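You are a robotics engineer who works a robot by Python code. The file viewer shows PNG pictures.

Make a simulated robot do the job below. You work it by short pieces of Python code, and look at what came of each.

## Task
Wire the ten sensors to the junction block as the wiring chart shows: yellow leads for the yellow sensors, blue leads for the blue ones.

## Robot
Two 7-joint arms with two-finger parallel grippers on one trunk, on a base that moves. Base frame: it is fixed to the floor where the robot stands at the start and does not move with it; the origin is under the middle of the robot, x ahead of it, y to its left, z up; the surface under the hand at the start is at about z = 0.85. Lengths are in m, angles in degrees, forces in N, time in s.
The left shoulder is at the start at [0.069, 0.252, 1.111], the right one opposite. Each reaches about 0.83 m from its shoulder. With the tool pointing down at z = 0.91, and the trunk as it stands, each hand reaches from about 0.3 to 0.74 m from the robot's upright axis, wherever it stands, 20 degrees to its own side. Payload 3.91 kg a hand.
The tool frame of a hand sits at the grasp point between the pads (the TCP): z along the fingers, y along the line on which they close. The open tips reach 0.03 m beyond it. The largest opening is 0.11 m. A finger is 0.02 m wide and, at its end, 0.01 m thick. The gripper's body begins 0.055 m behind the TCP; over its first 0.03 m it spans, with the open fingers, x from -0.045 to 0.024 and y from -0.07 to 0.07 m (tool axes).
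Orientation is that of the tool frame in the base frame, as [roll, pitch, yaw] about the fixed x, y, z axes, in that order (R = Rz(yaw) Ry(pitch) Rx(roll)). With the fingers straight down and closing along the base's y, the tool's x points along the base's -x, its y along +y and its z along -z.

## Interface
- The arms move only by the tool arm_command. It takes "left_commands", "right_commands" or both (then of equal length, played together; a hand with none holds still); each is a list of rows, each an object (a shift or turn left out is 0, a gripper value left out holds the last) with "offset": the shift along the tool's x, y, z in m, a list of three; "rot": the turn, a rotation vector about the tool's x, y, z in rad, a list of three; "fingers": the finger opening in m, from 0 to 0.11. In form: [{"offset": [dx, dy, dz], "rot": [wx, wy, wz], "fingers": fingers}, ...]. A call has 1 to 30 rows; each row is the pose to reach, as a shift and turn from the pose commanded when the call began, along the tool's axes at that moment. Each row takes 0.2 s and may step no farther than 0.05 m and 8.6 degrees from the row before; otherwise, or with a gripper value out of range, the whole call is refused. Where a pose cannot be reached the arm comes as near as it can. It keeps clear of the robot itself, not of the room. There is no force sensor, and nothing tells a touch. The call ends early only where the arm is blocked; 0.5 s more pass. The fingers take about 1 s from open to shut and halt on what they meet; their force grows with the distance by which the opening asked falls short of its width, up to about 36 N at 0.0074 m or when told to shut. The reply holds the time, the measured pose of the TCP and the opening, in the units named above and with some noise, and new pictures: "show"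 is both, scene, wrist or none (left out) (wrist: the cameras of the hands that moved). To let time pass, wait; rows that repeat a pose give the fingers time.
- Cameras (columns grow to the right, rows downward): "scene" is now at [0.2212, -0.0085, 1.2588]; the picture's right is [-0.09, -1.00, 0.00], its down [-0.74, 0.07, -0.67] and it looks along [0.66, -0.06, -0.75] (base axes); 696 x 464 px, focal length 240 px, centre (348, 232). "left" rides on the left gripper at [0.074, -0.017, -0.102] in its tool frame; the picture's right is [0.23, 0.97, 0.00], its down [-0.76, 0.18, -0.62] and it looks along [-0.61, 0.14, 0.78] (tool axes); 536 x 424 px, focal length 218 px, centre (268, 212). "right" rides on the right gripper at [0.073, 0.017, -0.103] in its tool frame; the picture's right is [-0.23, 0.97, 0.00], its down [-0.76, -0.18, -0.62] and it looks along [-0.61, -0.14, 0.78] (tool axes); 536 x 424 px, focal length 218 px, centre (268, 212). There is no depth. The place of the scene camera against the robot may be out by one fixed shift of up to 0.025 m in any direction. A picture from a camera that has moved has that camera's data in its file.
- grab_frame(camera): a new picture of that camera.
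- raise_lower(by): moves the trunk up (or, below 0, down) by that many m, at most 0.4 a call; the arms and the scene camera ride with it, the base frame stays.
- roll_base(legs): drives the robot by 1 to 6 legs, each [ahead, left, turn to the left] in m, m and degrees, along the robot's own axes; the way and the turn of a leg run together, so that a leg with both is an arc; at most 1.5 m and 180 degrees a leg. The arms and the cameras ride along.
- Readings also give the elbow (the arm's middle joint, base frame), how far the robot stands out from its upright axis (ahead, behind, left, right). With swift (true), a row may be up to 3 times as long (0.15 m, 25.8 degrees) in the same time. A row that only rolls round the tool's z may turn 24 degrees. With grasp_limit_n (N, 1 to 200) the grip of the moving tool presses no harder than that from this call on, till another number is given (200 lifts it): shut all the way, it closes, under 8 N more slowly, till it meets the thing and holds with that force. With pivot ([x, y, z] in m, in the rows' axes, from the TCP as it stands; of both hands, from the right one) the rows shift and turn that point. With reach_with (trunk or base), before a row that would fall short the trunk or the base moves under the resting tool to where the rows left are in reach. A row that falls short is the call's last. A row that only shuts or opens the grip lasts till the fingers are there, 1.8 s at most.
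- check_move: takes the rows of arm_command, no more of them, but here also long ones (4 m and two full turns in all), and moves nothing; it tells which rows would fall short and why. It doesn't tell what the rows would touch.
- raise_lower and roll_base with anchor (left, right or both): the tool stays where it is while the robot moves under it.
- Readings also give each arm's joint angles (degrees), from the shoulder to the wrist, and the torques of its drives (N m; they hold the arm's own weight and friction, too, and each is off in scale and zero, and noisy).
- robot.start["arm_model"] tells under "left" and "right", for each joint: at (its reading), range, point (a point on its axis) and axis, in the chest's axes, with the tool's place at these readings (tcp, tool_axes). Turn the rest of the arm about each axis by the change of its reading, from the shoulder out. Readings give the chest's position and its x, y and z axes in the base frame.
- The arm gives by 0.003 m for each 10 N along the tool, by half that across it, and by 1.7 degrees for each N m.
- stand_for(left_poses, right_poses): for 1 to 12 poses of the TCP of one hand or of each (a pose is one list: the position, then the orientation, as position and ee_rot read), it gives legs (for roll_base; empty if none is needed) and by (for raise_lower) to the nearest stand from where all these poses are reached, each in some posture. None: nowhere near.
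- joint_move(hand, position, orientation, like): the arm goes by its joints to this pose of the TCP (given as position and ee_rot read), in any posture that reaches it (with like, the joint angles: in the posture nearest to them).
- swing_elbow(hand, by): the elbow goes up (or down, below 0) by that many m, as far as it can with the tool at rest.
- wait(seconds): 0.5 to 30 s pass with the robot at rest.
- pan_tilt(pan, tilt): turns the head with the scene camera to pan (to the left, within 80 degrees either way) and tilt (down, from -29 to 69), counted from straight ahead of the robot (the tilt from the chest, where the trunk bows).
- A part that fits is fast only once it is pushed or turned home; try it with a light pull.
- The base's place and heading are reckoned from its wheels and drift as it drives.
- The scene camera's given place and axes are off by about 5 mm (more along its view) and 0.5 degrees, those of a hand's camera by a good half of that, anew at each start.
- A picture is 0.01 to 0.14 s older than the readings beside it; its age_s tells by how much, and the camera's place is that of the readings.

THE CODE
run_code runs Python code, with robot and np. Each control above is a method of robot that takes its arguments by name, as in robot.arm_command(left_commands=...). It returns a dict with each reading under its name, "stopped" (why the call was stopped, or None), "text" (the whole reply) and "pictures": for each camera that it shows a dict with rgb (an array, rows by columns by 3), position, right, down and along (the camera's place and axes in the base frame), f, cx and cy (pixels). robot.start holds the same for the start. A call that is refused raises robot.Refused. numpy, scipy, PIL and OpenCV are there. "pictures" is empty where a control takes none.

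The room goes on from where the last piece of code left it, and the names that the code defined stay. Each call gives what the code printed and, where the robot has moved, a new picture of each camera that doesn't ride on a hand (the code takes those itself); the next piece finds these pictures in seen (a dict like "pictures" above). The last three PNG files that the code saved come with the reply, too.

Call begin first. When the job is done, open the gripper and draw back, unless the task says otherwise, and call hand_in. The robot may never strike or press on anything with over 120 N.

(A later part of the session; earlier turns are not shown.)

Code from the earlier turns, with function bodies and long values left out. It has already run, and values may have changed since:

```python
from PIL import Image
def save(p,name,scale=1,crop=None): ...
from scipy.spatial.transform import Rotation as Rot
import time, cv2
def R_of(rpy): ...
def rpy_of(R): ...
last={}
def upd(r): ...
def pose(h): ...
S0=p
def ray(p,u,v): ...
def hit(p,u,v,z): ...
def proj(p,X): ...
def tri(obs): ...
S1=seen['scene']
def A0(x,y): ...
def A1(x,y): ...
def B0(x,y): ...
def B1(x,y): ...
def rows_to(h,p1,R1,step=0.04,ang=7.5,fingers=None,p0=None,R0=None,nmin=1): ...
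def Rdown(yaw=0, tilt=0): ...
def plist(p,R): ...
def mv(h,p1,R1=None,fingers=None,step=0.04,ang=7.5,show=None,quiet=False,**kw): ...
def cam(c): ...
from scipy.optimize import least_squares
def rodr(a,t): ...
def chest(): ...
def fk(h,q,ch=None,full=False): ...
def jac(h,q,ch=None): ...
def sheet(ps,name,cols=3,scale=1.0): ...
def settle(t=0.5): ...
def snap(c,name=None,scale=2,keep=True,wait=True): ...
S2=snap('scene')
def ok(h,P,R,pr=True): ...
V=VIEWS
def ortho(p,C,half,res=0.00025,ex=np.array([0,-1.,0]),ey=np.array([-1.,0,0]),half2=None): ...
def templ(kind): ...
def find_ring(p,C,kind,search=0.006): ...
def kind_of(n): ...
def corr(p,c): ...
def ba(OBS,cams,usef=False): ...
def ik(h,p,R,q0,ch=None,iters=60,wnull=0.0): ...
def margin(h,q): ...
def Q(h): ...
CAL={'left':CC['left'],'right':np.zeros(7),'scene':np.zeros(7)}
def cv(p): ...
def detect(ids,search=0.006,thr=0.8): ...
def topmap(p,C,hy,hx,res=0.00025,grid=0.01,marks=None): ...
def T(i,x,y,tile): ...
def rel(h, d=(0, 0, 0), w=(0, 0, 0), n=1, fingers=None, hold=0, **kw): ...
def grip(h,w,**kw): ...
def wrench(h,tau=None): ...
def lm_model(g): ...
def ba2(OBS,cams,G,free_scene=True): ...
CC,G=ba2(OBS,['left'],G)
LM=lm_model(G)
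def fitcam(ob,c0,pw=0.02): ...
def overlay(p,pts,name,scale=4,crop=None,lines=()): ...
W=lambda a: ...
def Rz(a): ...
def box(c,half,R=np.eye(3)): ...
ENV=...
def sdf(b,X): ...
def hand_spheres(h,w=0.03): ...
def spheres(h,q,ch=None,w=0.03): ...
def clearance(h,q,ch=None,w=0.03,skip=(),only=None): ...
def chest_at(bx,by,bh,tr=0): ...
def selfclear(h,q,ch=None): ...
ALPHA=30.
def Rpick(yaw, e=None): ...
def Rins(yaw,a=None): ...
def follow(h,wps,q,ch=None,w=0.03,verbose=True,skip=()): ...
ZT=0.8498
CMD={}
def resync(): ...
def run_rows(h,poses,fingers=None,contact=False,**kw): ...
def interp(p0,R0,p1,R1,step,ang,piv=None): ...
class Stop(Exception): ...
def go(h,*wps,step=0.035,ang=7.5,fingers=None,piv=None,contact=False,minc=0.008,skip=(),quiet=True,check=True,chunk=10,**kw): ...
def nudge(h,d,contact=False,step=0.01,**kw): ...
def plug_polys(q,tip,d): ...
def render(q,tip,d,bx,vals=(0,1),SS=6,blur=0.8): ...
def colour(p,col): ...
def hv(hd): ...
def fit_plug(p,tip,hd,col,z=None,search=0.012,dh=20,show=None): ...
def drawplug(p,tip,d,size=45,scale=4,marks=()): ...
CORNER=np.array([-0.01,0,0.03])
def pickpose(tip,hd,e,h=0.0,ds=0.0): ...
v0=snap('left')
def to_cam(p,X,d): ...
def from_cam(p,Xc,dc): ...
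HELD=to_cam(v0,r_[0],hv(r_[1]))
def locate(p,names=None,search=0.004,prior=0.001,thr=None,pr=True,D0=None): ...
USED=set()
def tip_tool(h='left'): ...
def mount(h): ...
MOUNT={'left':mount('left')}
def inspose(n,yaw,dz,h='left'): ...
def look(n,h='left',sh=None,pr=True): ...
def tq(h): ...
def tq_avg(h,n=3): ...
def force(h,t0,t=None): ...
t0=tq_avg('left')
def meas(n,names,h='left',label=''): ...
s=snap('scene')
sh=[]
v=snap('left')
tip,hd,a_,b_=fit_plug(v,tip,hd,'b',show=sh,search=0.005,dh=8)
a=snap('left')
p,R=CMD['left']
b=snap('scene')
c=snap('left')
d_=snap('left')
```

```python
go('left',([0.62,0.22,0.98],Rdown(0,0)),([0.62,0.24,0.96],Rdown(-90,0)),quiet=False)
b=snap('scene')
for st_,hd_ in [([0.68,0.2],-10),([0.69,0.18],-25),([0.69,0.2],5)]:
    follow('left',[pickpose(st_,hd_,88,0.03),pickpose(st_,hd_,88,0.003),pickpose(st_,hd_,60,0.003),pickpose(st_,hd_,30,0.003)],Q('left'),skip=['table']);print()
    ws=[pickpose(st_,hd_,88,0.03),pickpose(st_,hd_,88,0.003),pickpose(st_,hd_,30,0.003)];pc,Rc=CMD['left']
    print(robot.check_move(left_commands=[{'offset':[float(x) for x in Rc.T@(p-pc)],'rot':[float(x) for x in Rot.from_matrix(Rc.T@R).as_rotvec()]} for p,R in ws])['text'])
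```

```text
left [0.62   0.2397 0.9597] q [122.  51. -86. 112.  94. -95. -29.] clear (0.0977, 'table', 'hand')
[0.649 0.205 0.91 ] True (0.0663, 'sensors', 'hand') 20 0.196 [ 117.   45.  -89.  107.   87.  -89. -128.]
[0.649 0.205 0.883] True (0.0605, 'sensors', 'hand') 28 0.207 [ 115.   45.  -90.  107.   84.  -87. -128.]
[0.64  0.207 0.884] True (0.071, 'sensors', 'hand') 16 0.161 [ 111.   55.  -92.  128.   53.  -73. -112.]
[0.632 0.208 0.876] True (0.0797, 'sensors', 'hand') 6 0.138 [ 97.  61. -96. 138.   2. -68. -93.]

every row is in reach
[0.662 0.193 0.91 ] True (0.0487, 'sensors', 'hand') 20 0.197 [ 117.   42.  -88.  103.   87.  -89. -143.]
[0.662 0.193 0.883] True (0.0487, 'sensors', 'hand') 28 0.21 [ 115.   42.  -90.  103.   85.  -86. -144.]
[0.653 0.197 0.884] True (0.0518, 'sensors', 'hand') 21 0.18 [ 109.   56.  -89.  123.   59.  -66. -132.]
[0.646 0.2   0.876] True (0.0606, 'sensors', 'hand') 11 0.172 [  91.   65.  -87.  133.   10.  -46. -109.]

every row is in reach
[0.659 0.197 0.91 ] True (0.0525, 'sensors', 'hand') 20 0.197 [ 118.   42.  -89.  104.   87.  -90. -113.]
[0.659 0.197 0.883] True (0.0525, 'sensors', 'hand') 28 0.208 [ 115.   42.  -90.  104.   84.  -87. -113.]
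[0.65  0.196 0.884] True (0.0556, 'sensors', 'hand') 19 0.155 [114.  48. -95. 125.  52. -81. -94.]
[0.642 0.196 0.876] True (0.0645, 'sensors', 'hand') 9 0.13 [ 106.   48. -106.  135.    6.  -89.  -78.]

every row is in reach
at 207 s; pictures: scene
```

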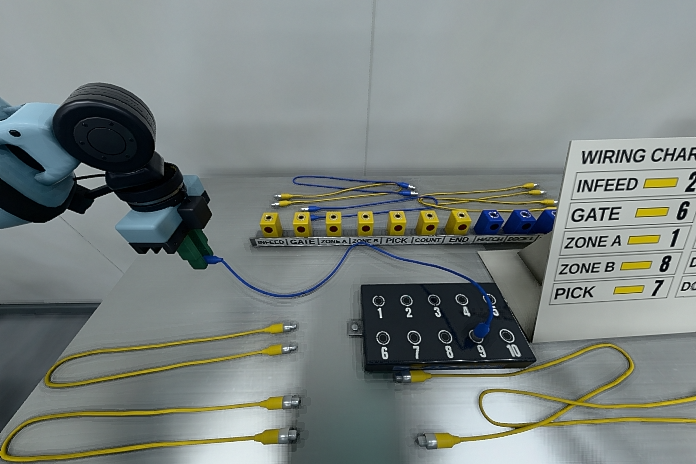

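```python
from scipy.optimize import minimize
NOFF={'left':0.0068};YOFF={'left':0.0004}
def held_from(h,s,a=None,dn=0,dy=0):
    a=np.radians(ALPHA if a is None else a);d=np.array([np.sin(a),0,np.cos(a)]);n=np.array([np.cos(a),0,-np.sin(a)])
    t=CORNER+d*s+n*(NOFF[h]+dn)+np.array([0,YOFF[h]+dy,0]);mp,mR=MOUNT[h]
    return mR.T@(t-mp),mR.T@d
def fit_held(v,col,h='left',a=None,free=False):
    q=cv(v);X,d=from_cam(v,*held_from(h,0.0275,a));uv=np.vstack([u for u,l in plug_polys(q,X,d)])
    bx=(int(uv[:,0].min()-7),int(uv[:,1].min()-18),int(uv[:,0].max()+8),int(uv[:,1].max()+4))
    C=colour(v,col)[bx[1]:bx[3],bx[0]:bx[2]];rgb=np.asarray(v['rgb']).astype(np.float32)[bx[1]:bx[3],bx[0]:bx[2]]
    green=(rgb[...,1]>1.35*rgb[...,0]+3)&(rgb[...,1]>1.03*rgb[...,2]);ng=~(cv2.dilate(green.astype(np.uint8),np.ones((3,3)))>0)
    wm=ng&((render(q,X+d*0.006,d,bx,(1,1),blur=1.0)>0.3)|(render(q,X-d*0.003,d,bx,(1,1),blur=1.0)>0.3))
    def f(x): return ((render(q,*from_cam(v,*held_from(h,x[0]/1e3,a,0,x[1]/1e3)),bx)-C)**2)[wm].mean()
    ss=np.arange(18,38,1.0);s0=ss[np.argmin([f([s,0]) for s in ss])];ss=np.arange(s0-1,s0+1.01,0.1);ee=[f([s,0]) for s in ss];s0=ss[np.argmin(ee)]
    return s0/1e3,round(float(np.sqrt(min(ee))),3)
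print('check first grip',fit_held(v0,'b'))
def pen_close(tip,hd,col,h='left',sh=None,e=None):
    global HELD
    e=ALPHA if e is None else e
    go(h,pickpose(tip,hd,e,0.002),skip=['table'],minc=-1,step=0.008)
    nudge(h,[0,0,-0.0032],contact=True)
    grip(h,0.0)
    v=snap(h);s,err=fit_held(v,col,h,e);HELD=held_from(h,s,e);print('held s %.1f'%(s*1000),err,'z',pose(h)[0][2])
    if sh is not None: sh.append(drawplug(v,*from_cam(v,*HELD)))
    nudge(h,[0,0,0.02]);return v
def regrasp(st,hd,col,h='left',h0=0.002,ds=0.0,sh=None,w=0.023):
    go(h,pickpose(st,hd,88,h0+0.0005,ds),step=0.01,skip=['table'],minc=0.002)
    grip(h,w)
    v=snap(h);r=fit_plug(v,st,hd,col,show=sh,search=0.008);print(r)
    if r[2]<0.55: raise Stop('plug not found')
    go(h,pickpose(r[0],r[1],75,0.004),pickpose(r[0],r[1],50,0.004),pickpose(r[0],r[1],ALPHA,0.004),piv=CORNER,skip=['table'],ang=6,minc=0.002,quiet=False)
    v=snap(h);r=fit_plug(v,r[0],r[1],col,show=sh,search=0.006,dh=12);print(r)
    return r
sh=[]
go('left',pickpose([0.61,0.22],20,88,0.05,-0.012),pickpose([0.62,0.20],-12,88,0.02,-0.012),pickpose([0.69,0.19],-12,88,0.015,-0.012),step=0.02,skip=['table'],quiet=False)
r_=regrasp([0.69,0.19],-12,'b',h0=0.0045,ds=-0.012,sh=sh)
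sheet(sh,'a.png',3)
```

```text
check first grip (np.float64(0.02870000000000001), 0.191)
left [0.6722 0.1942 0.894 ] q [ 114.   41.  -87.  101.   84.  -89. -132.] clear (0.032, 'table', 'hand')
left width 0.0232
(array([0.6935, 0.1935, 0.857 ]), np.float64(-8.442533258993064), 0.66, 0.149)
left [0.6451 0.2009 0.8773] q [ 95.  58. -93. 135.   4. -70. -93.] clear (0.015, 'table', 'hand')
(array([0.6923, 0.1919, 0.857 ]), np.float64(-11.553658508761002), 0.77, 0.047)
at 217 s; pictures: scene, a.png
```

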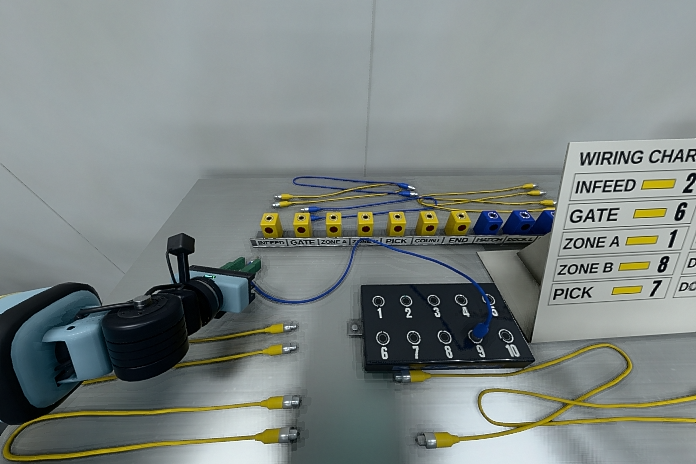

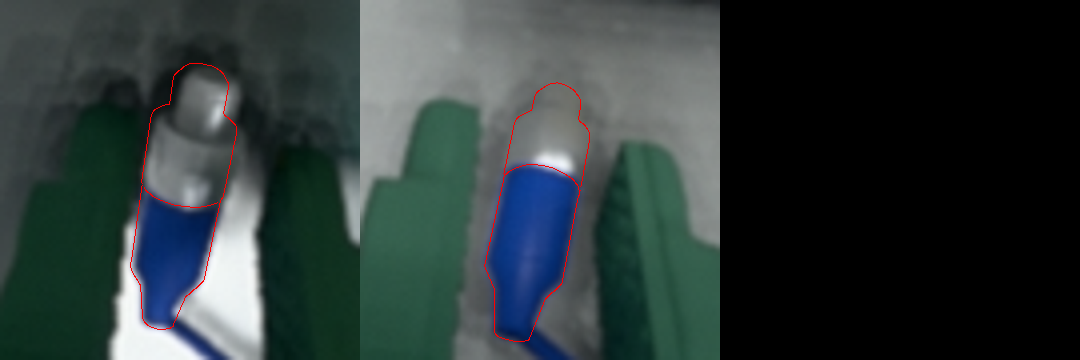

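```python
sh=[];v0=pen_close(r_[0],r_[1],'b',sh=sh)
go('left',([0.65,0.19,0.97],Rdown(-191,-45)),([0.67,0.15,1.02],Rdown(-170,0)),([0.68,0.05,1.03],Rins(-115)),quiet=False)
v=snap('left');sh.append(drawplug(v,*from_cam(v,*HELD)));sheet(sh,'a.png',3)
for b in [(0.18,-0.2,-40),(0.18,-0.25,-35),(0.2,-0.25,-30)]:
    print(b);ch=chest_at(*b);q,o=ik('left',[0.72,-0.02,1.03],Rins(-115),Q('left'),ch)
    follow('left',[inspose('s7',-115,0.05),inspose('s10',-115,0.04),inspose('s10',-115,-0.01)],q,ch,w=0.014)
```

```text
left width 0.0133
held s 27.1 0.121 z 0.8738
left [0.679  0.0493 1.0312] q [120.  25. -74.  81. 113. -89. -56.] clear (0.1118, 'sensors', 'hand')
(0.18, -0.2, -40)
[ 0.767 -0.225  1.01 ] True (0.0859, 'sensors', 'hand') 27 0.281 [110.  78. -69. 108. 113. -81. -45.]
[ 0.772 -0.429  1.   ] True (0.0284, 'strut', 'hand') 34 0.258 [114.  45. -73.  85. 102. -78. -35.]
[ 0.772 -0.429  0.95 ] True (0.0259, 'sensors', 'hand') 41 0.262 [109.  45. -75.  86. 100. -74. -37.]
(0.18, -0.25, -35)
[ 0.767 -0.225  1.01 ] True (0.0859, 'sensors', 'hand') 24 0.288 [110.  77. -69. 106. 115. -83. -50.]
[ 0.772 -0.429  1.   ] True (0.0284, 'strut', 'hand') 32 0.255 [114.  44. -73.  87. 104. -79. -38.]
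[ 0.772 -0.429  0.95 ] True (0.0259, 'sensors', 'hand') 40 0.26 [109.  45. -75.  88. 102. -75. -40.]
(0.2, -0.25, -30)
[ 0.767 -0.225  1.01 ] True (0.0859, 'sensors', 'hand') 25 0.265 [111.  69. -69. 106. 113. -83. -47.]
[ 0.772 -0.429  1.   ] True (0.0284, 'strut', 'hand') 33 0.234 [115.  37. -74.  86. 104. -79. -37.]
[ 0.772 -0.429  0.95 ] True (0.0259, 'sensors', 'hand') 41 0.239 [110.  37. -76.  86. 101. -74. -39.]
at 226 s; pictures: scene, a.png
```

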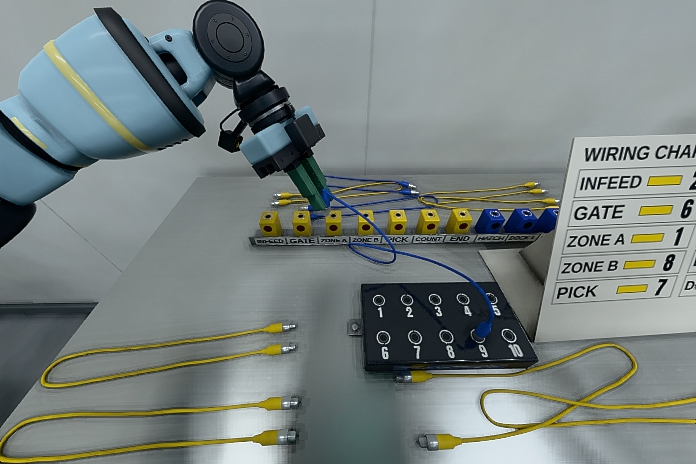

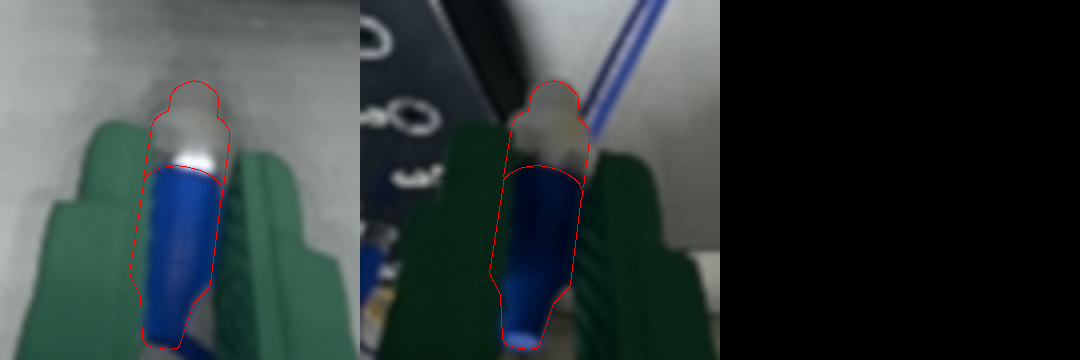

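```python
def drive(bx,by,bh,anchor=None,order='tr'):
    x,y,h=last['robot x, y, heading'];legs=[]
    if order=='tr':
        d=Rz(h).T@[bx-x,by-y,0];legs=[[float(d[0]),float(d[1]),0.0],[0.0,0.0,float(bh-h)]]
    else:
        d=Rz(bh).T@[bx-x,by-y,0];legs=[[0.0,0.0,float(bh-h)],[float(d[0]),float(d[1]),0.0]]
    legs=[l for l in legs if np.hypot(l[0],l[1])>0.008 or abs(l[2])>1]
    kw={'anchor':anchor} if anchor else {}
    r=upd(robot.roll_base(legs=legs,**kw));resync();print('base',last['robot x, y, heading'],'stopped:',r['stopped'],[l for l in r['text'].split('\n') if ':' not in l])
    return r
def apply_world(dx,dy,dth,c):
    global LM,ENV
    Rw=Rz(dth);f=lambda X:Rw@(X-c)+c+[dx,dy,0]
    for n in LM: LM[n]=f(LM[n])
    for n in ENV: b=ENV[n];ENV[n]=(f(b[0]),b[1],Rw@b[2])
def register(views,search=0.012,apply=True):
    c=np.array([0.66,-0.14,0]);ob=[]
    for p in views:
        q=cv(p)
        for n in LM:
            if n in USED or np.linalg.norm(LM[n]-q['position'])>(0.6 if p['cam']=='scene' else 0.33): continue
            kd=kind_of(n);f=find_ring(q,LM[n],kd,search);sc=p['cam']=='scene'
            if f and f[2]>((0.88 if sc else 0.94) if kd=='yellow' else (0.6 if sc else 0.76)): ob.append((p,q,n,f[1]))
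    def rs(x):
        Rw=Rz(x[2]);out=[]
        for p,q,n,uv in ob:
            k=[id(v) for v in views].index(id(p));qq=dict(q);qq['position']=q['position']+x[3+3*k:6+3*k]/1e3
            out.append((proj(qq,Rw@(LM[n]-c)+c+[x[0]/1e3,x[1]/1e3,0])-uv)/0.15)
        return np.r_[np.ravel(out),x[3:]/np.repeat([3.0 if p['cam']=='scene' else 0.7 for p in views],3),x[:3]/[20,20,2]]
    s=least_squares(rs,np.zeros(3+3*len(views)),loss='soft_l1',f_scale=1.5)
    r=np.linalg.norm(s.fun[:2*len(ob)].reshape(-1,2),axis=1)*0.15
    print('register',s.x.round(2),[(o[0]['cam'][0]+o[2],round(float(e),1)) for o,e in zip(ob,r)])
    if apply: apply_world(s.x[0]/1e3,s.x[1]/1e3,s.x[2],c)
def aim(X):
    x,y,h=last['robot x, y, heading'];c=np.array(last['chest position'])+np.array(last['chest axes']).T@[0.08,0,0.2]
    d=np.array(X)-c;pan=np.degrees(np.arctan2(d[1],d[0]))-h;tilt=np.degrees(np.arctan2(-d[2],np.hypot(d[0],d[1])))
    return upd(robot.pan_tilt(pan=float(np.clip(pan,-75,75)),tilt=float(np.clip(tilt,20,60))))
go('left',([0.73,-0.08,1.03],Rins(-115)))
drive(0.18,-0.22,-35,'left');print(pose('left')[0],Q('left'))
aim([0.62,-0.15,0.88]);v=snap('left','a.png',2);register([v])
```

```text
base [0.1796, -0.2223, -34.5] stopped: None []
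[ 0.726  -0.0682  1.0306] [111.   97.4 -65.  113.  124.  -89.8 -59.7]
register [-2.18 11.21  0.19  0.   -0.01  0.01] [('ls5', 0.0)]
at 239 s; pictures: scene, a.png
```

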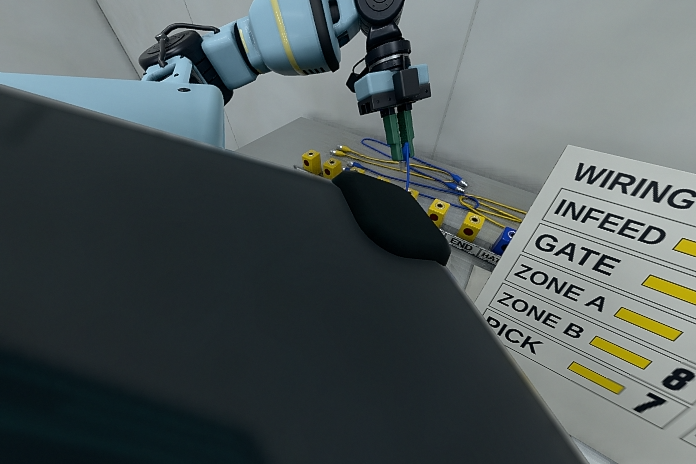

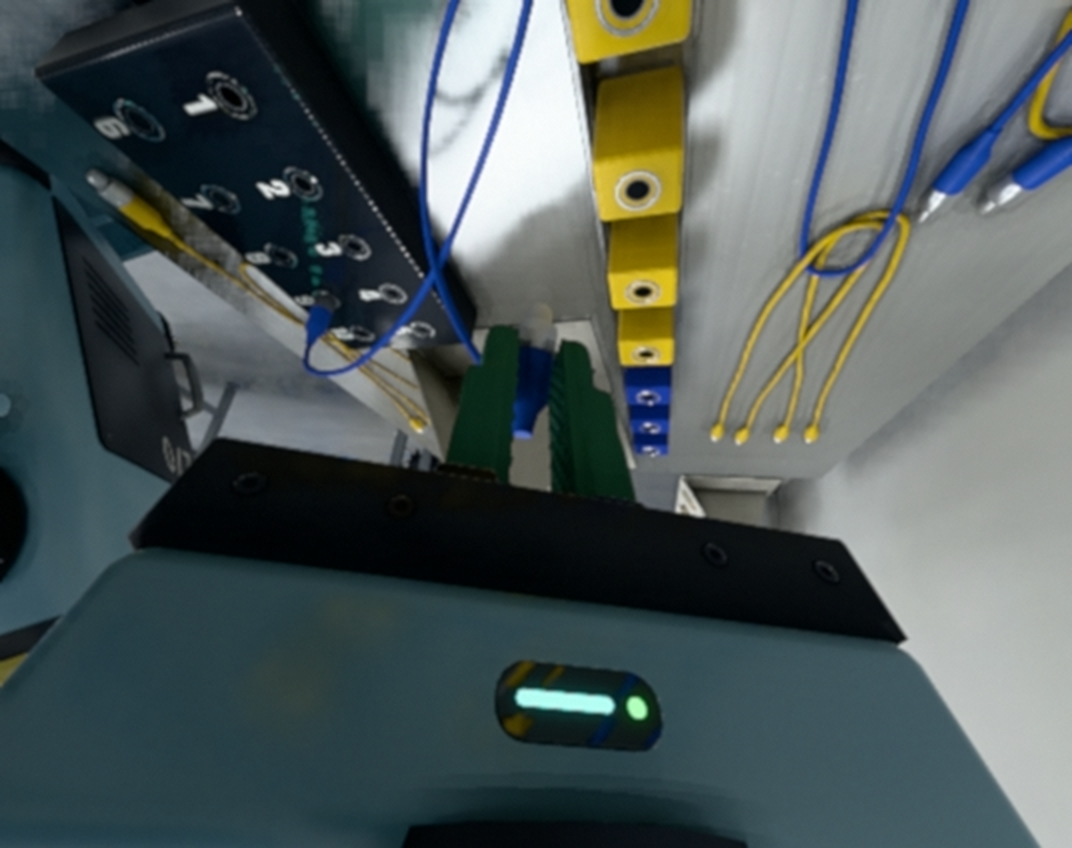

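```python
upd(robot.pan_tilt(pan=10,tilt=45))
register([v],0.007)
p,R=inspose('s7',-115,0.06);go('left',(p+[-0.03,0,0],R),quiet=False)
v1=snap('left');register([v,v1],0.006)
go('left',inspose('s8',-115,0.05),quiet=False,step=0.02)
go('left',inspose('s9',-115,0.04),quiet=False,step=0.02)
v2=snap('left','a.png',2);register([v,v1,v2],0.005)
lab=lambda p:np.rot90(ortho(cv(p),LM['s9']+[-0.033,0,-0.05],0.11,0.0003,ey=np.array([-0.5,0,-0.866]),half2=0.03),0)
sheet([lab(x) for x in (V[11+0],v,v1)],'b.png',1)
```

```text
register [ 0.48 -1.62  0.62 -0.    0.    0.87] [('ls5', 0.1), ('ls6', 0.2)]
left [ 0.7353 -0.2127  1.0196] q [109.  74. -63. 111. 114. -84. -42.] clear (0.0683, 'chart', 'hand')
register [ 0.19  0.72 -0.01  0.18  0.39  0.54 -0.18 -0.39  0.34] [('ls5', 0.1), ('ls6', 0.2), ('ls7', 0.0), ('ls8', 0.0)]
left [ 0.7692 -0.2801  1.0102] q [114.  62. -69. 100. 110. -84. -42.] clear (0.0624, 'chart', 'hand')
left [ 0.7719 -0.3496  1.002 ] q [115.  51. -70.  93. 106. -82. -38.] clear (0.0458, 'strut', 'hand')
register [ 0.06 -0.56  0.01  0.24  0.08  0.79 -0.1  -0.81  0.47 -0.14  0.66 -0.53] [('ls5', 0.1), ('ls6', 0.2), ('ls7', 0.0), ('ls8', 0.0), ('ls9', 0.0)]
at 246 s; pictures: scene, a.png, b.png
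```

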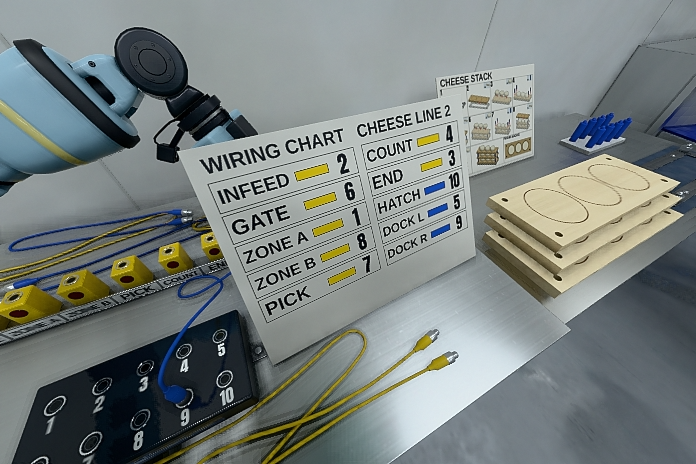

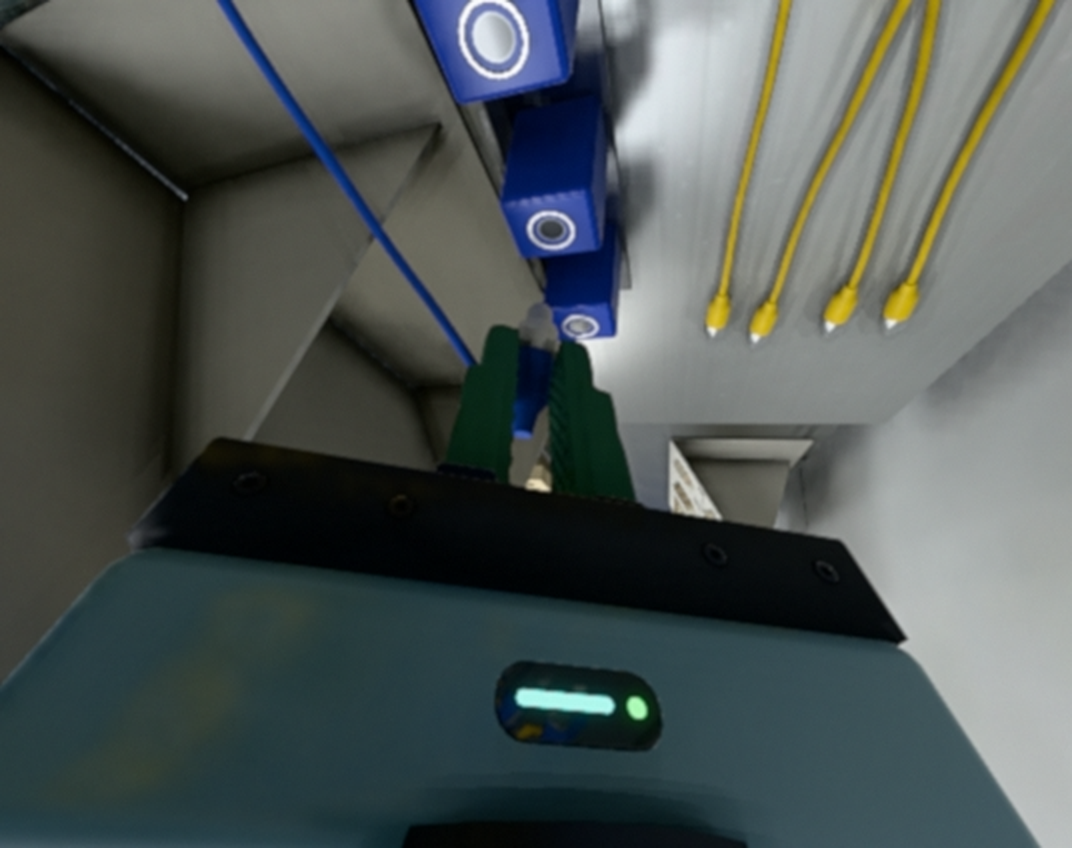

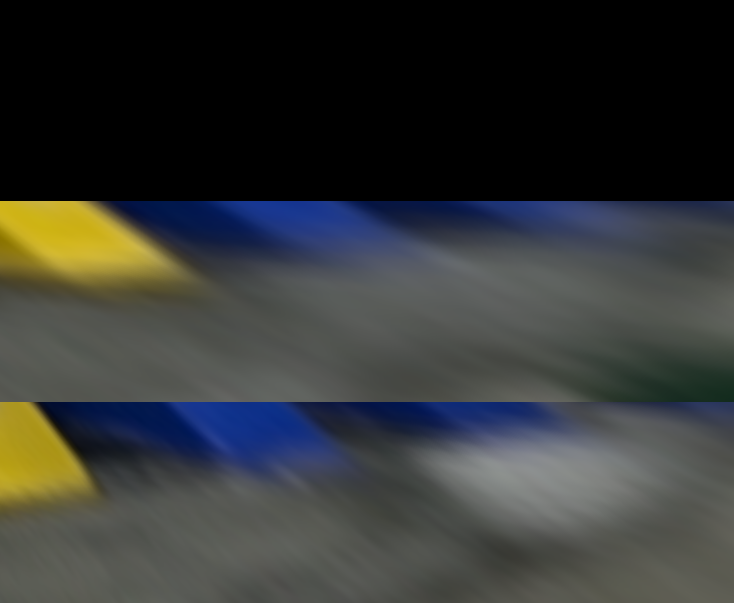

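```python
def align(n,yaw,h='left',sh=None,minc=0.008):
    go(h,inspose(n,yaw,0.024,h),step=0.02,quiet=False,minc=minc)
    e,v=look(n,h,sh)
    nudge(h,[-e[0],-e[1],0.011-e[2]]);e,v=look(n,h,sh)
    if np.hypot(e[0],e[1])>0.0007: nudge(h,[-e[0],-e[1],0.011-e[2]]);e,v=look(n,h,sh)
    return e,v
def push(n,e,h='left',sh=None,fmax=24):
    global t0
    t0=tq_avg(h);names=[k for k in LM if k!=n]
    def m():
        v=snap(h,keep=False,wait=False);D,ob=locate(v,names,pr=False,prior=0.0007);X,d=from_cam(v,*HELD);ee=X+D-LM[n]
        if len(ob)<2:
            t,_=tip_tool(h);p,R=pose(h);ee=(ee+(p+R@t-LM[n]))/2 if len(ob)==0 else ee
        return ee,force(h,t0),v,D,len(ob)
    nudge(h,[-e[0],-e[1],0.002-e[2]],contact=True);dz=0.002;log=[];seated=False
    for k in range(22):
        st=0.002 if dz>-0.009 else 0.0015
        nudge(h,[0,0,-st],contact=True);dz-=st
        ee,F,v,D,no=m();log.append('%.0f:%.1f/%.0fN'%(dz*1000,ee[2]*1000,F[2]))
        if ee[2]>-0.0022 and (F[2]>9 or dz<-0.008): 
            print(log,'NOT ENTERED',(ee*1000).round(1),F.round(1));nudge(h,[0,0,0.011-dz],contact=True,step=0.006);return False
        if (ee[2]<-0.0083 and F[2]>17 and dz<ee[2]-0.008) or F[2]>fmax+4: break
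    print(log);print(' end tip',(ee*1000).round(1),'F',F.round(1),'rings',no);zs=ee[2]
    if sh is not None: sh.append(drawplug(v,*from_cam(v,*HELD),marks=[LM[n]-D]))
    nudge(h,[0,0,zs-dz],contact=True,step=0.005);nudge(h,[0,0,0.0028],contact=True);e2,F2,v,D,no=m();print(' pull tip',(e2*1000).round(1),'F',F2.round(1))
    nudge(h,[0,0,-0.0038],contact=True)
    good=zs<-0.0083 and e2[2]<zs+0.0013
    print(' SEATED' if good else ' DOUBT');return good
sh=[];e,v=align('s10',-115,sh=sh)
sheet(sh,'a.png',3)
LMo=lm_model(G)
sheet([ortho(cv(x),LMo['s9']+[-0.031,0,-0.05],0.11,0.0003,ey=np.array([-0.3,0,-0.95]),half2=0.02) for x in (V[4],V[5],V[10])]+[ortho(cv(x),LMo['s9']+[-0.031,0,-0.05],0.11,0.0003,ey=np.array([-0.3,0,-0.95]),half2=0.02) for x in V if x['cam']=='left' and abs(x['tool']['left'][0][1]+0.1726)<0.004 and x['tool']['left'][0][0]<0.6][:2],'b.png',1)
```

```text
left [ 0.7735 -0.4174  0.9837] q [115.  40. -72.  83. 103. -80. -38.] clear (0.0286, 'strut', 'hand')
 rings ['s10 0.87 0.0'] D [-0.8  1.3 -0.9]
 tip-socket mm [-0.1  1.1 23.7] axis [ 0.    -0.005 -1.   ] tq [18.55, 1.26, 8.94, 0.56, 0.19, 0.28, 0.15]
 rings ['s10 0.82 0.0'] D [-0.3  0.7 -0.7]
 tip-socket mm [ 0.3 -0.1 11.6] axis [ 0.    -0.005 -1.   ] tq [18.77, 0.96, 8.43, 0.07, 0.12, 0.23, 0.2]
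at 249 s; pictures: scene, a.png, b.png
```

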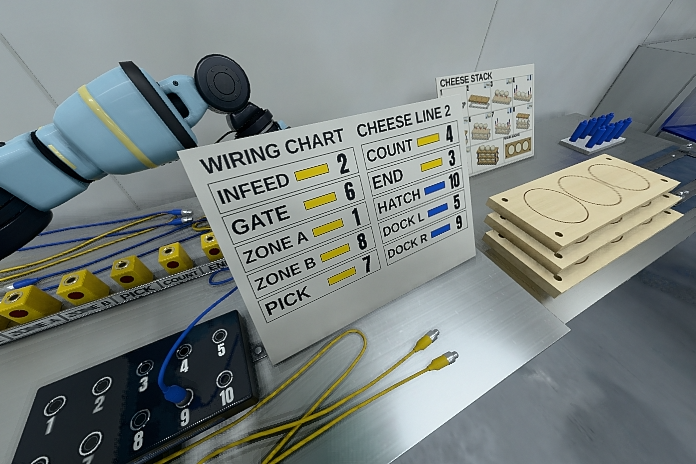

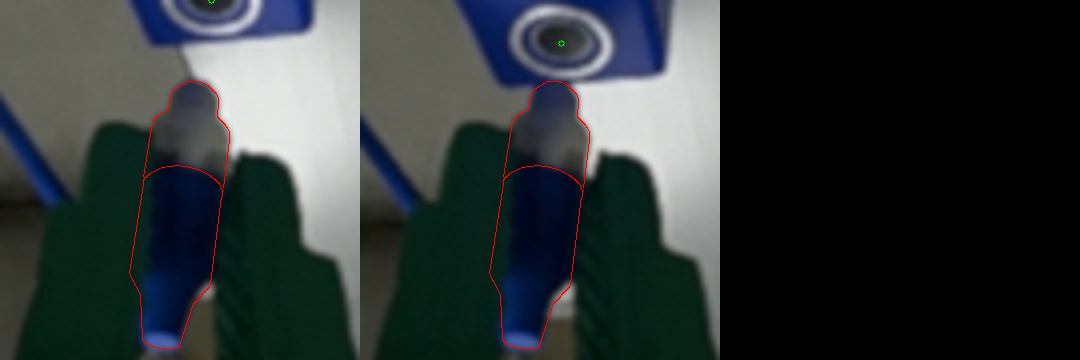

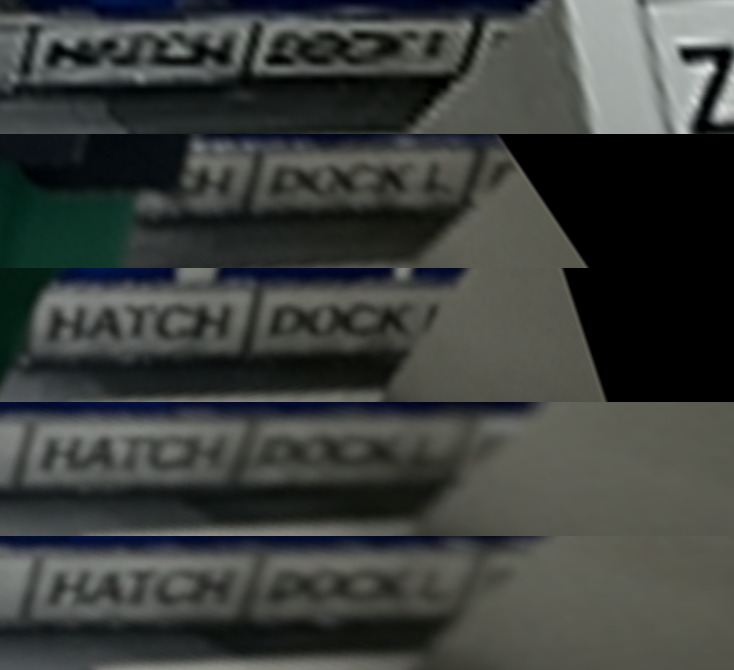

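```python
sh=[];good=push('s10',e,sh=sh);v=snap('left');sh.append(drawplug(v,*from_cam(v,*HELD)));sheet(sh,'a.png',3)
```

```text
['0:-0.2/1N', '-2:-0.5/2N', '-4:-1.6/3N', '-6:-2.0/5N', '-8:-3.9/6N', '-10:-4.6/9N', '-12:-4.8/10N', '-13:-5.2/12N', '-14:-9.1/9N', '-16:-9.3/11N', '-18:-9.3/12N', '-19:-9.7/15N', '-21:-9.7/17N']
 end tip [ 0.1 -0.6 -9.7] F [-0.8  0.6 17.4] rings 1
 pull tip [ -0.3  -1.3 -10.2] F [-1.2 -3.9 -4.7]
 SEATED
at 258 s; pictures: scene, a.png
```

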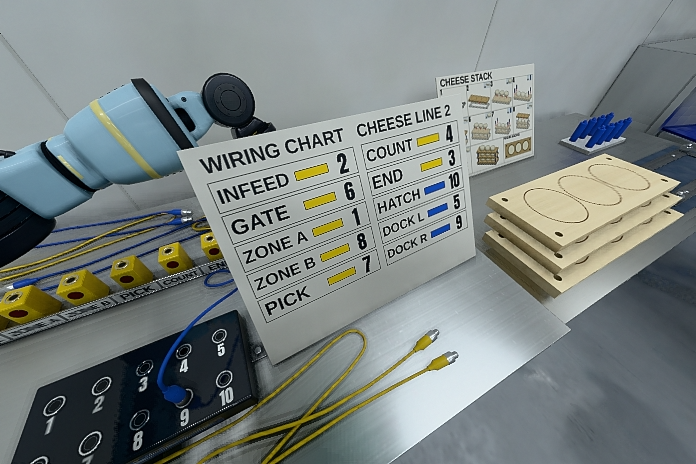

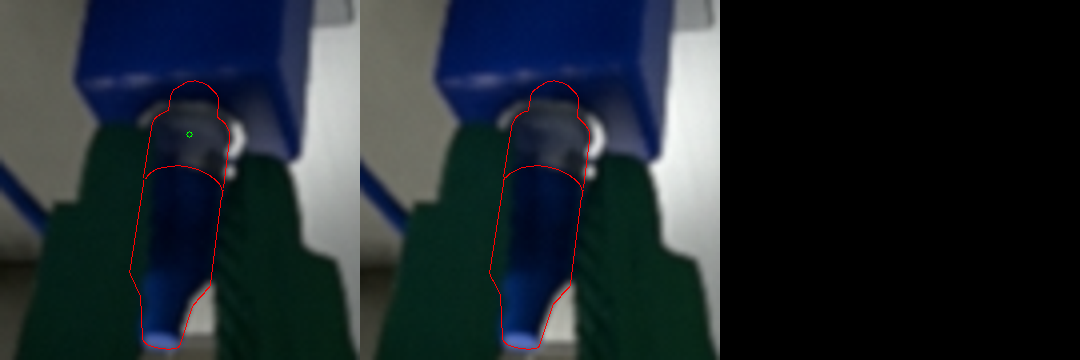

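```python
def release(n,h='left',w=0.028,back=0.045):
    grip(h,w);USED.add(n)
    p,R=CMD[h];go(h,(p+R@[0.004,0,-back],R),step=0.015,minc=0.0)
release('s10');a=snap('left')
p,R=CMD['left'];go('left',(p+[0.04,0.08,0.03],R),([0.86,-0.18,1.04],Rdown(-90,10)),step=0.025,quiet=False);b=snap('left')
go('left',([0.90,-0.12,1.0],Rdown(-90,0)),quiet=False);c=snap('left')
go('left',([0.90,-0.24,1.0],Rdown(-90,0)),quiet=False);d_=snap('left')
sheet([a['rgb'][:280],b['rgb'][:280]],'a.png',2,1.4)
sheet([topmap(c,[0.90,-0.03,0.854],0.24,0.12,0.0004,0.05),topmap(d_,[0.90,-0.2,0.854],0.24,0.12,0.0004,0.05)],'b.png',1)
```

```text
left width 0.0281
left [ 0.8621 -0.1796  1.041 ] q [ 123.   63.  -72.   86.   96. -103.  -30.] clear (0.1051, 'wall', 'hand')
left [ 0.8995 -0.1201  1.0017] q [ 124.   64.  -79.   78.   89. -105.  -41.] clear (0.0627, 'wall', 'hand')
left [ 0.9002 -0.241   1.0008] q [ 124.   47.  -78.   69.   87. -104.  -34.] clear (0.0665, 'wall', 'hand')
at 267 s; pictures: scene, a.png, b.png
```

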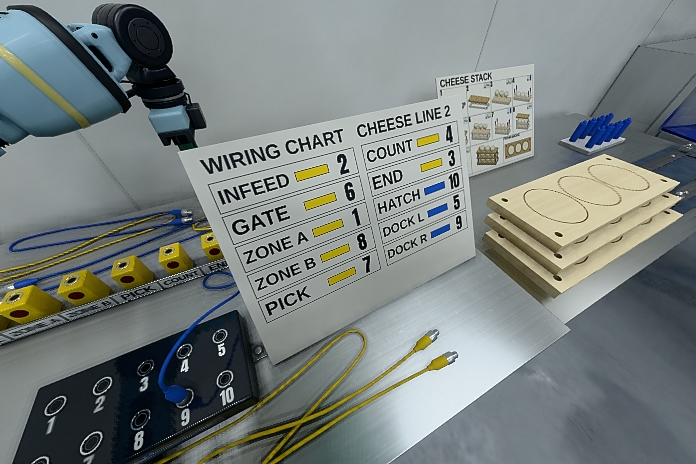

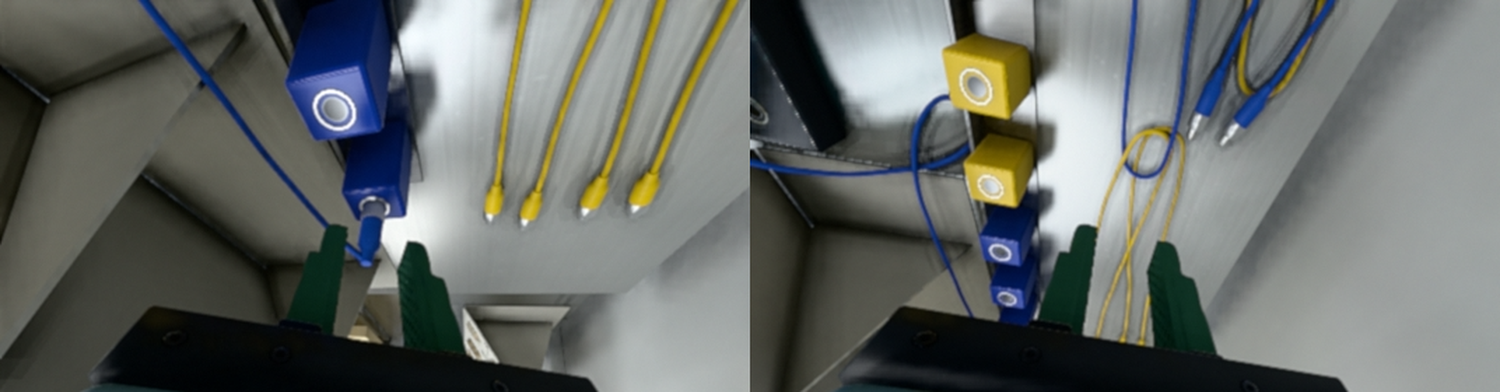

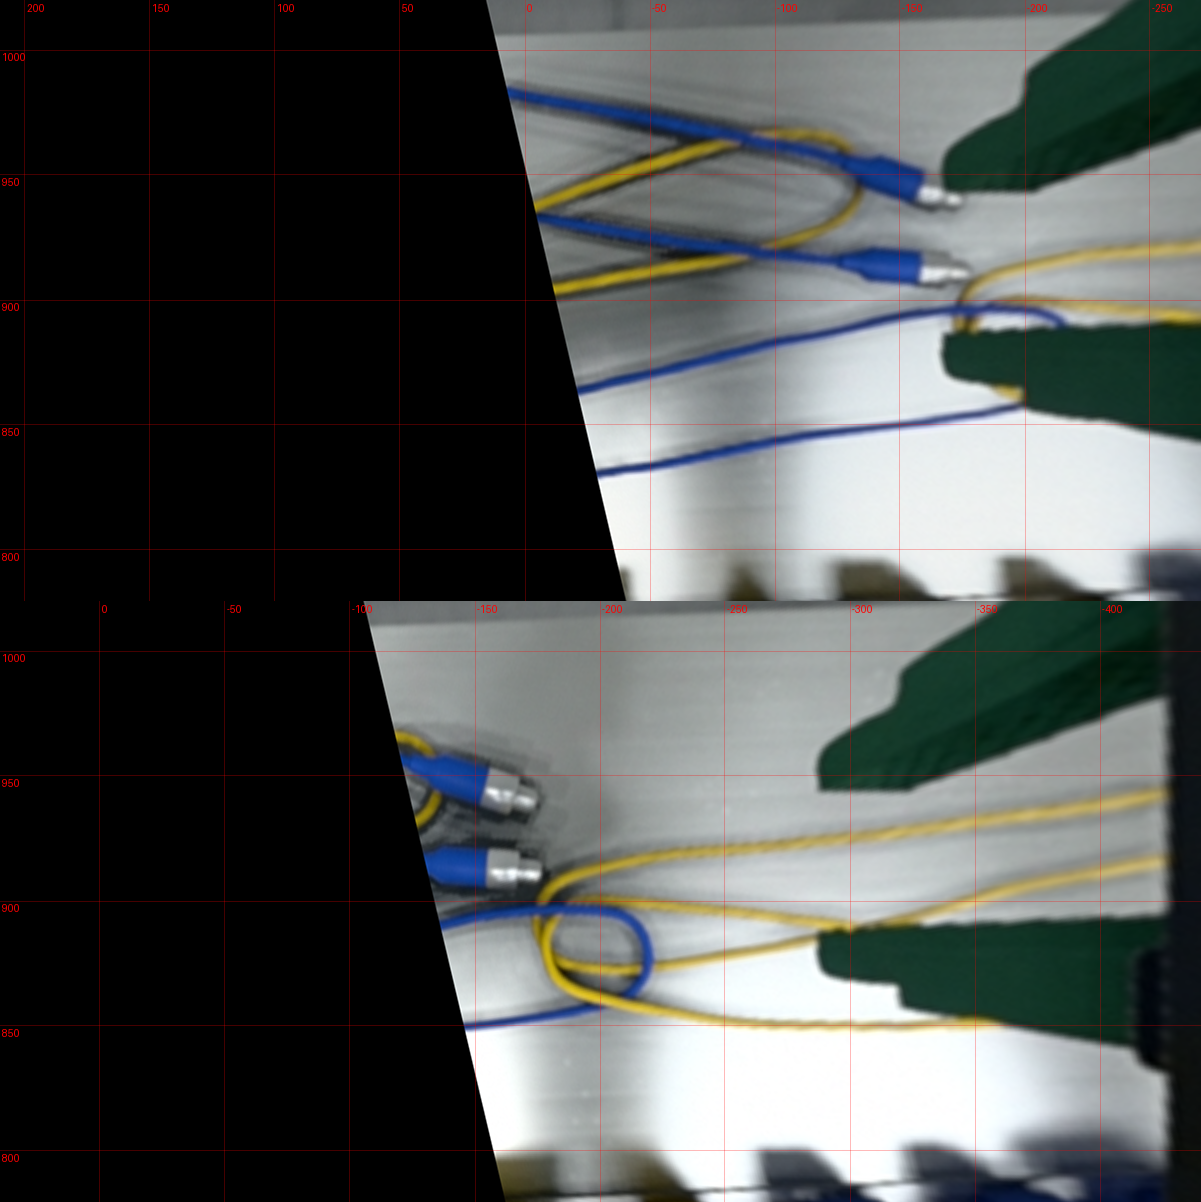

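```python
go('left',([0.80,-0.1,1.1],Rdown(-50,10)))
drive(0.2,-0.1,-20,None,'rt');upd(robot.pan_tilt(pan=10,tilt=45))
go('left',([0.78,0.08,1.03],Rdown(-20,0)),quiet=False)
v=snap('left');s=snap('scene');register([v,s],0.016);register([v,s],0.005)
go('left',([0.93,0.15,0.97],Rdown(0,10)),quiet=False)
v=snap('left');Image.fromarray(topmap(v,[0.94,0.1,0.852],0.16,0.09,0.0004,0.02)).save('b.png')
```

```text
base [0.1994, -0.0997, -20.1] stopped: None []
left [0.7796 0.0796 1.0287] q [ 125.   64.  -75.  103.   97. -109.   42.] clear (0.1049, 'sensors', 'hand')
register [ 0.8  -4.24 -0.25 -0.03  0.    0.72  0.51  0.01 -0.22] [('ls1', 0.1), ('ls2', 0.0), ('ls3', 0.0), ('ls4', 0.0), ('ls5', 0.0), ('sp1', 0.1), ('sp2', 0.1), ('sp3', 0.1), ('sp4', 0.1), ('sp5', 0.1), ('sp6', 0.1), ('sp7', 0.0), ('sp8', 0.0), ('sp10', 0.1), ('ss1', 0.1), ('ss2', 0.1), ('ss3', 0.0), ('ss4', 0.1), ('ss5', 0.0), ('ss6', 0.1), ('ss7', 0.1), ('ss8', 0.1)]
register [ 0.   -0.   -0.   -0.03 -0.    0.73  0.51  0.01 -0.22] [('ls1', 0.1), ('ls2', 0.0), ('ls3', 0.0), ('ls4', 0.0), ('ls5', 0.0), ('sp1', 0.1), ('sp2', 0.1), ('sp3', 0.1), ('sp4', 0.1), ('sp5', 0.1), ('sp6', 0.1), ('sp7', 0.0), ('sp8', 0.0), ('sp10', 0.1), ('ss1', 0.1), ('ss2', 0.1), ('ss3', 0.0), ('ss4', 0.1), ('ss5', 0.0), ('ss6', 0.1), ('ss7', 0.1), ('ss8', 0.1)]
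left [0.9291 0.1506 0.9692] q [118.  59. -77.  74.  80. -93.  34.] clear (0.0578, 'wall', 'hand')
at 277 s; pictures: scene, b.png
```

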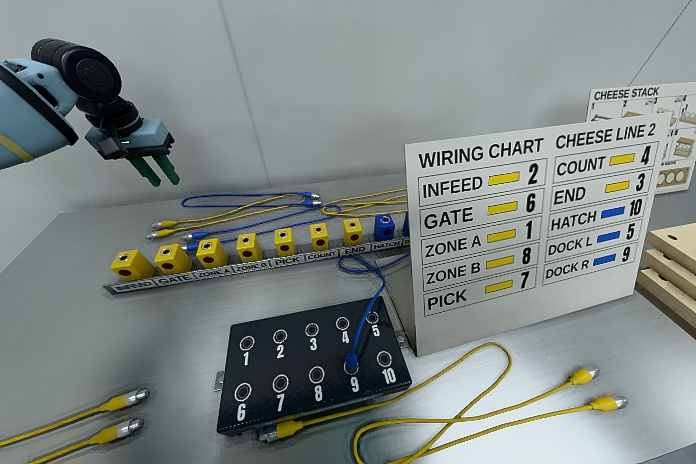

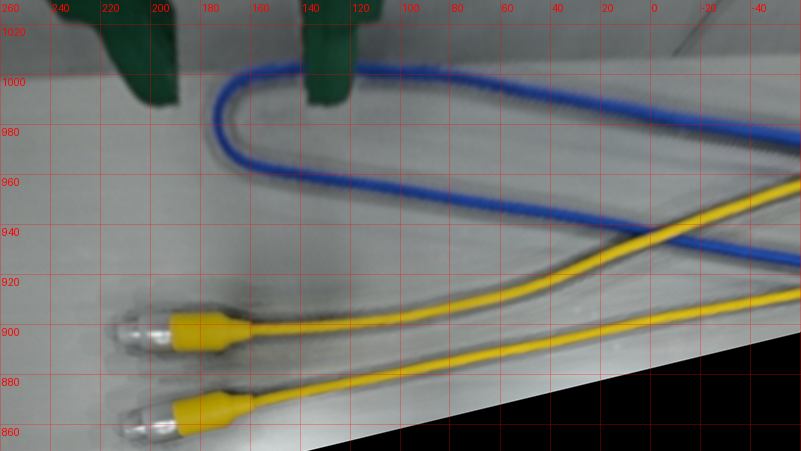

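```python
def cablepose(c,yaw,tilt,h):
    R=Rdown(yaw,tilt);low=min((R@np.array([sx*0.01,0,0.03]))[2] for sx in(-1,1));off=R@np.array([0.003*np.sign(tilt),0,0.03])
    return np.array([c[0]-off[0],c[1]-off[1],ZT+h-low]),R
c=[0.982,0.173]
go('left',cablepose(c,0,6,0.03),fingers=0.024,quiet=False)
go('left',cablepose(c,0,6,0.002),step=0.01,skip=['table'],minc=0.003);nudge('left',[0,0,-0.0025],contact=True)
a=snap('left');grip('left',0.0)
nudge('left',[-0.005,0.005,0.02]);b=snap('left')
go('left',([0.95,0.26,0.95],Rdown(0,15)),([0.90,0.36,1.08],Rdown(0,30)),step=0.02,quiet=False)
print(last['left_grip_width']);s=snap('scene')
go('left',([0.86,0.36,1.28],Rdown(0,55)),step=0.02,quiet=False)
sheet([a['rgb'][:280],b['rgb'][:280],s['rgb'][20:300,:536]],'a.png',3,1)
```

```text
Traceback (most recent call last):
  File "code52", line 6, in <module>
    go('left',cablepose(c,0,6,0.03),fingers=0.024,quiet=False)
    ~~^^^^^^^^^^^^^^^^^^^^^^^^^^^^^^^^^^^^^^^^^^^^^^^^^^^^^^^^
  File "code31", line 42, in go
    if o and c[0]<minc and c[0]<c0-0.001: raise Stop('clearance %s at %s q %s'%(c,p.round(3),q.round()))
                                          ^^^^^^^^^^^^^^^^^^^^^^^^^^^^^^^^^^^^^^^^^^^^^^^^^^^^^^^^^^^^^^
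Stop: clearance (0.0003, 'wall', 'hand') at [0.982 0.173 0.911] q [115.  48. -79.  47.  80. -88.  19.]
at 277 s; pictures: none, as the robot has not moved
```

```python
def vline(obs):
    A=[];b=[]
    for p,u,v_ in obs:
        o,d=ray(p,u,v_);n=np.array([-d[1],d[0]]);n/=np.linalg.norm(n);A.append(n);b.append(n@o[:2])
    return np.linalg.lstsq(np.array(A),np.array(b),rcond=None)[0]
print('seam',vline([(cv(S2),372,100),(cv(s),255,140)]))
print('wall foot',hit(corr(S1,CAL['scene']),60,297,0),hit(corr(S0,CAL['scene']),40,299,0),hit(corr(S0,CAL['scene']),40,291,0.1))
```

```text
seam [ 0.9667 -0.0525]
wall foot [0.9701 1.7447 0.    ] [0.9752 1.6578 0.    ] [0.9629 1.5588 0.1   ]
at 277 s; pictures: none, as the robot has not moved
```

```python
print('seam',vline([(cv(V[13]),335/1.5,280/1.5),(cv(V[13]),326/1.5,333/1.5),(cv(V[17]),601/1.5,247/1.5),(cv(V[17]),630/1.5,370/1.5),(cv(V[20]),(1376-804)/1.5,(660-420)/1.5),(cv(V[20]),(1402-804)/1.5,(775-420)/1.5)]))
save(v,'a.png',2)
```

```text
seam [ 1.0433 -0.0508]
at 277 s; pictures: a.png
```

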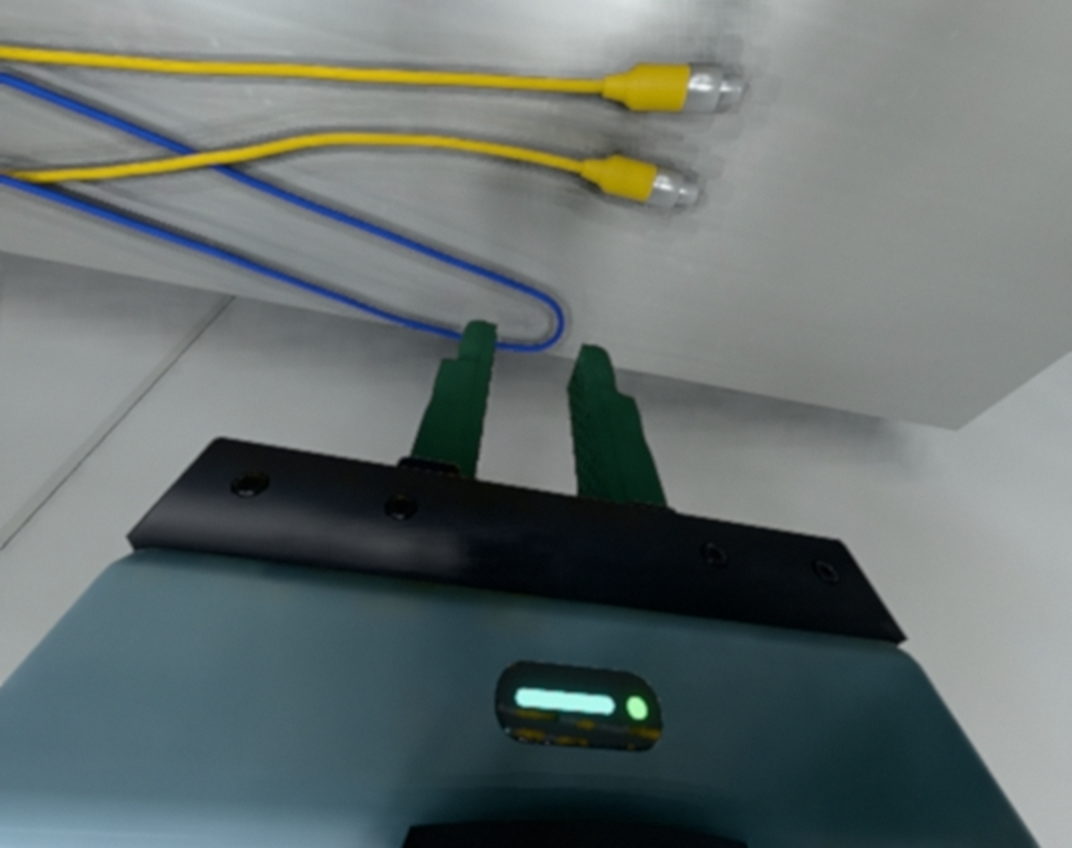

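```python
ENV['wall']=(ENV['wall'][0]+[0.012,0,0],)+ENV['wall'][1:]
c=[0.981,0.173]
go('left',cablepose(c,0,12,0.03),fingers=0.024,quiet=False)
go('left',cablepose(c,0,12,0.002),step=0.01,skip=['table'],minc=0.003);nudge('left',[0,0,-0.0025],contact=True)
a=snap('left');grip('left',0.0)
nudge('left',[-0.005,0.005,0.02]);b=snap('left')
go('left',([0.95,0.26,0.95],Rdown(0,15)),([0.90,0.36,1.08],Rdown(0,30)),step=0.02,quiet=False)
print(last['left_grip_width']);s=snap('scene')
go('left',([0.86,0.36,1.28],Rdown(0,55)),step=0.02,quiet=False)
sheet([a['rgb'][:280],b['rgb'][:280],s['rgb'][20:300,:536]],'a.png',3,1)
```

```text
left [0.9779 0.173  0.9111] q [116.  54. -81.  59.  80. -82.  25.] clear (0.0251, 'wall', 'hand')
left width 0.0031
left [0.9005 0.3602 1.0798] q [129.  83. -72.  78.  78. -86.  12.] clear (0.1143, 'wall', 'hand')
0.0031
left [0.8584 0.36   1.2812] q [143.  81. -57.  83.  69. -92.  12.] clear (0.1567, 'wall', 'hand')
at 290 s; pictures: scene, a.png
```

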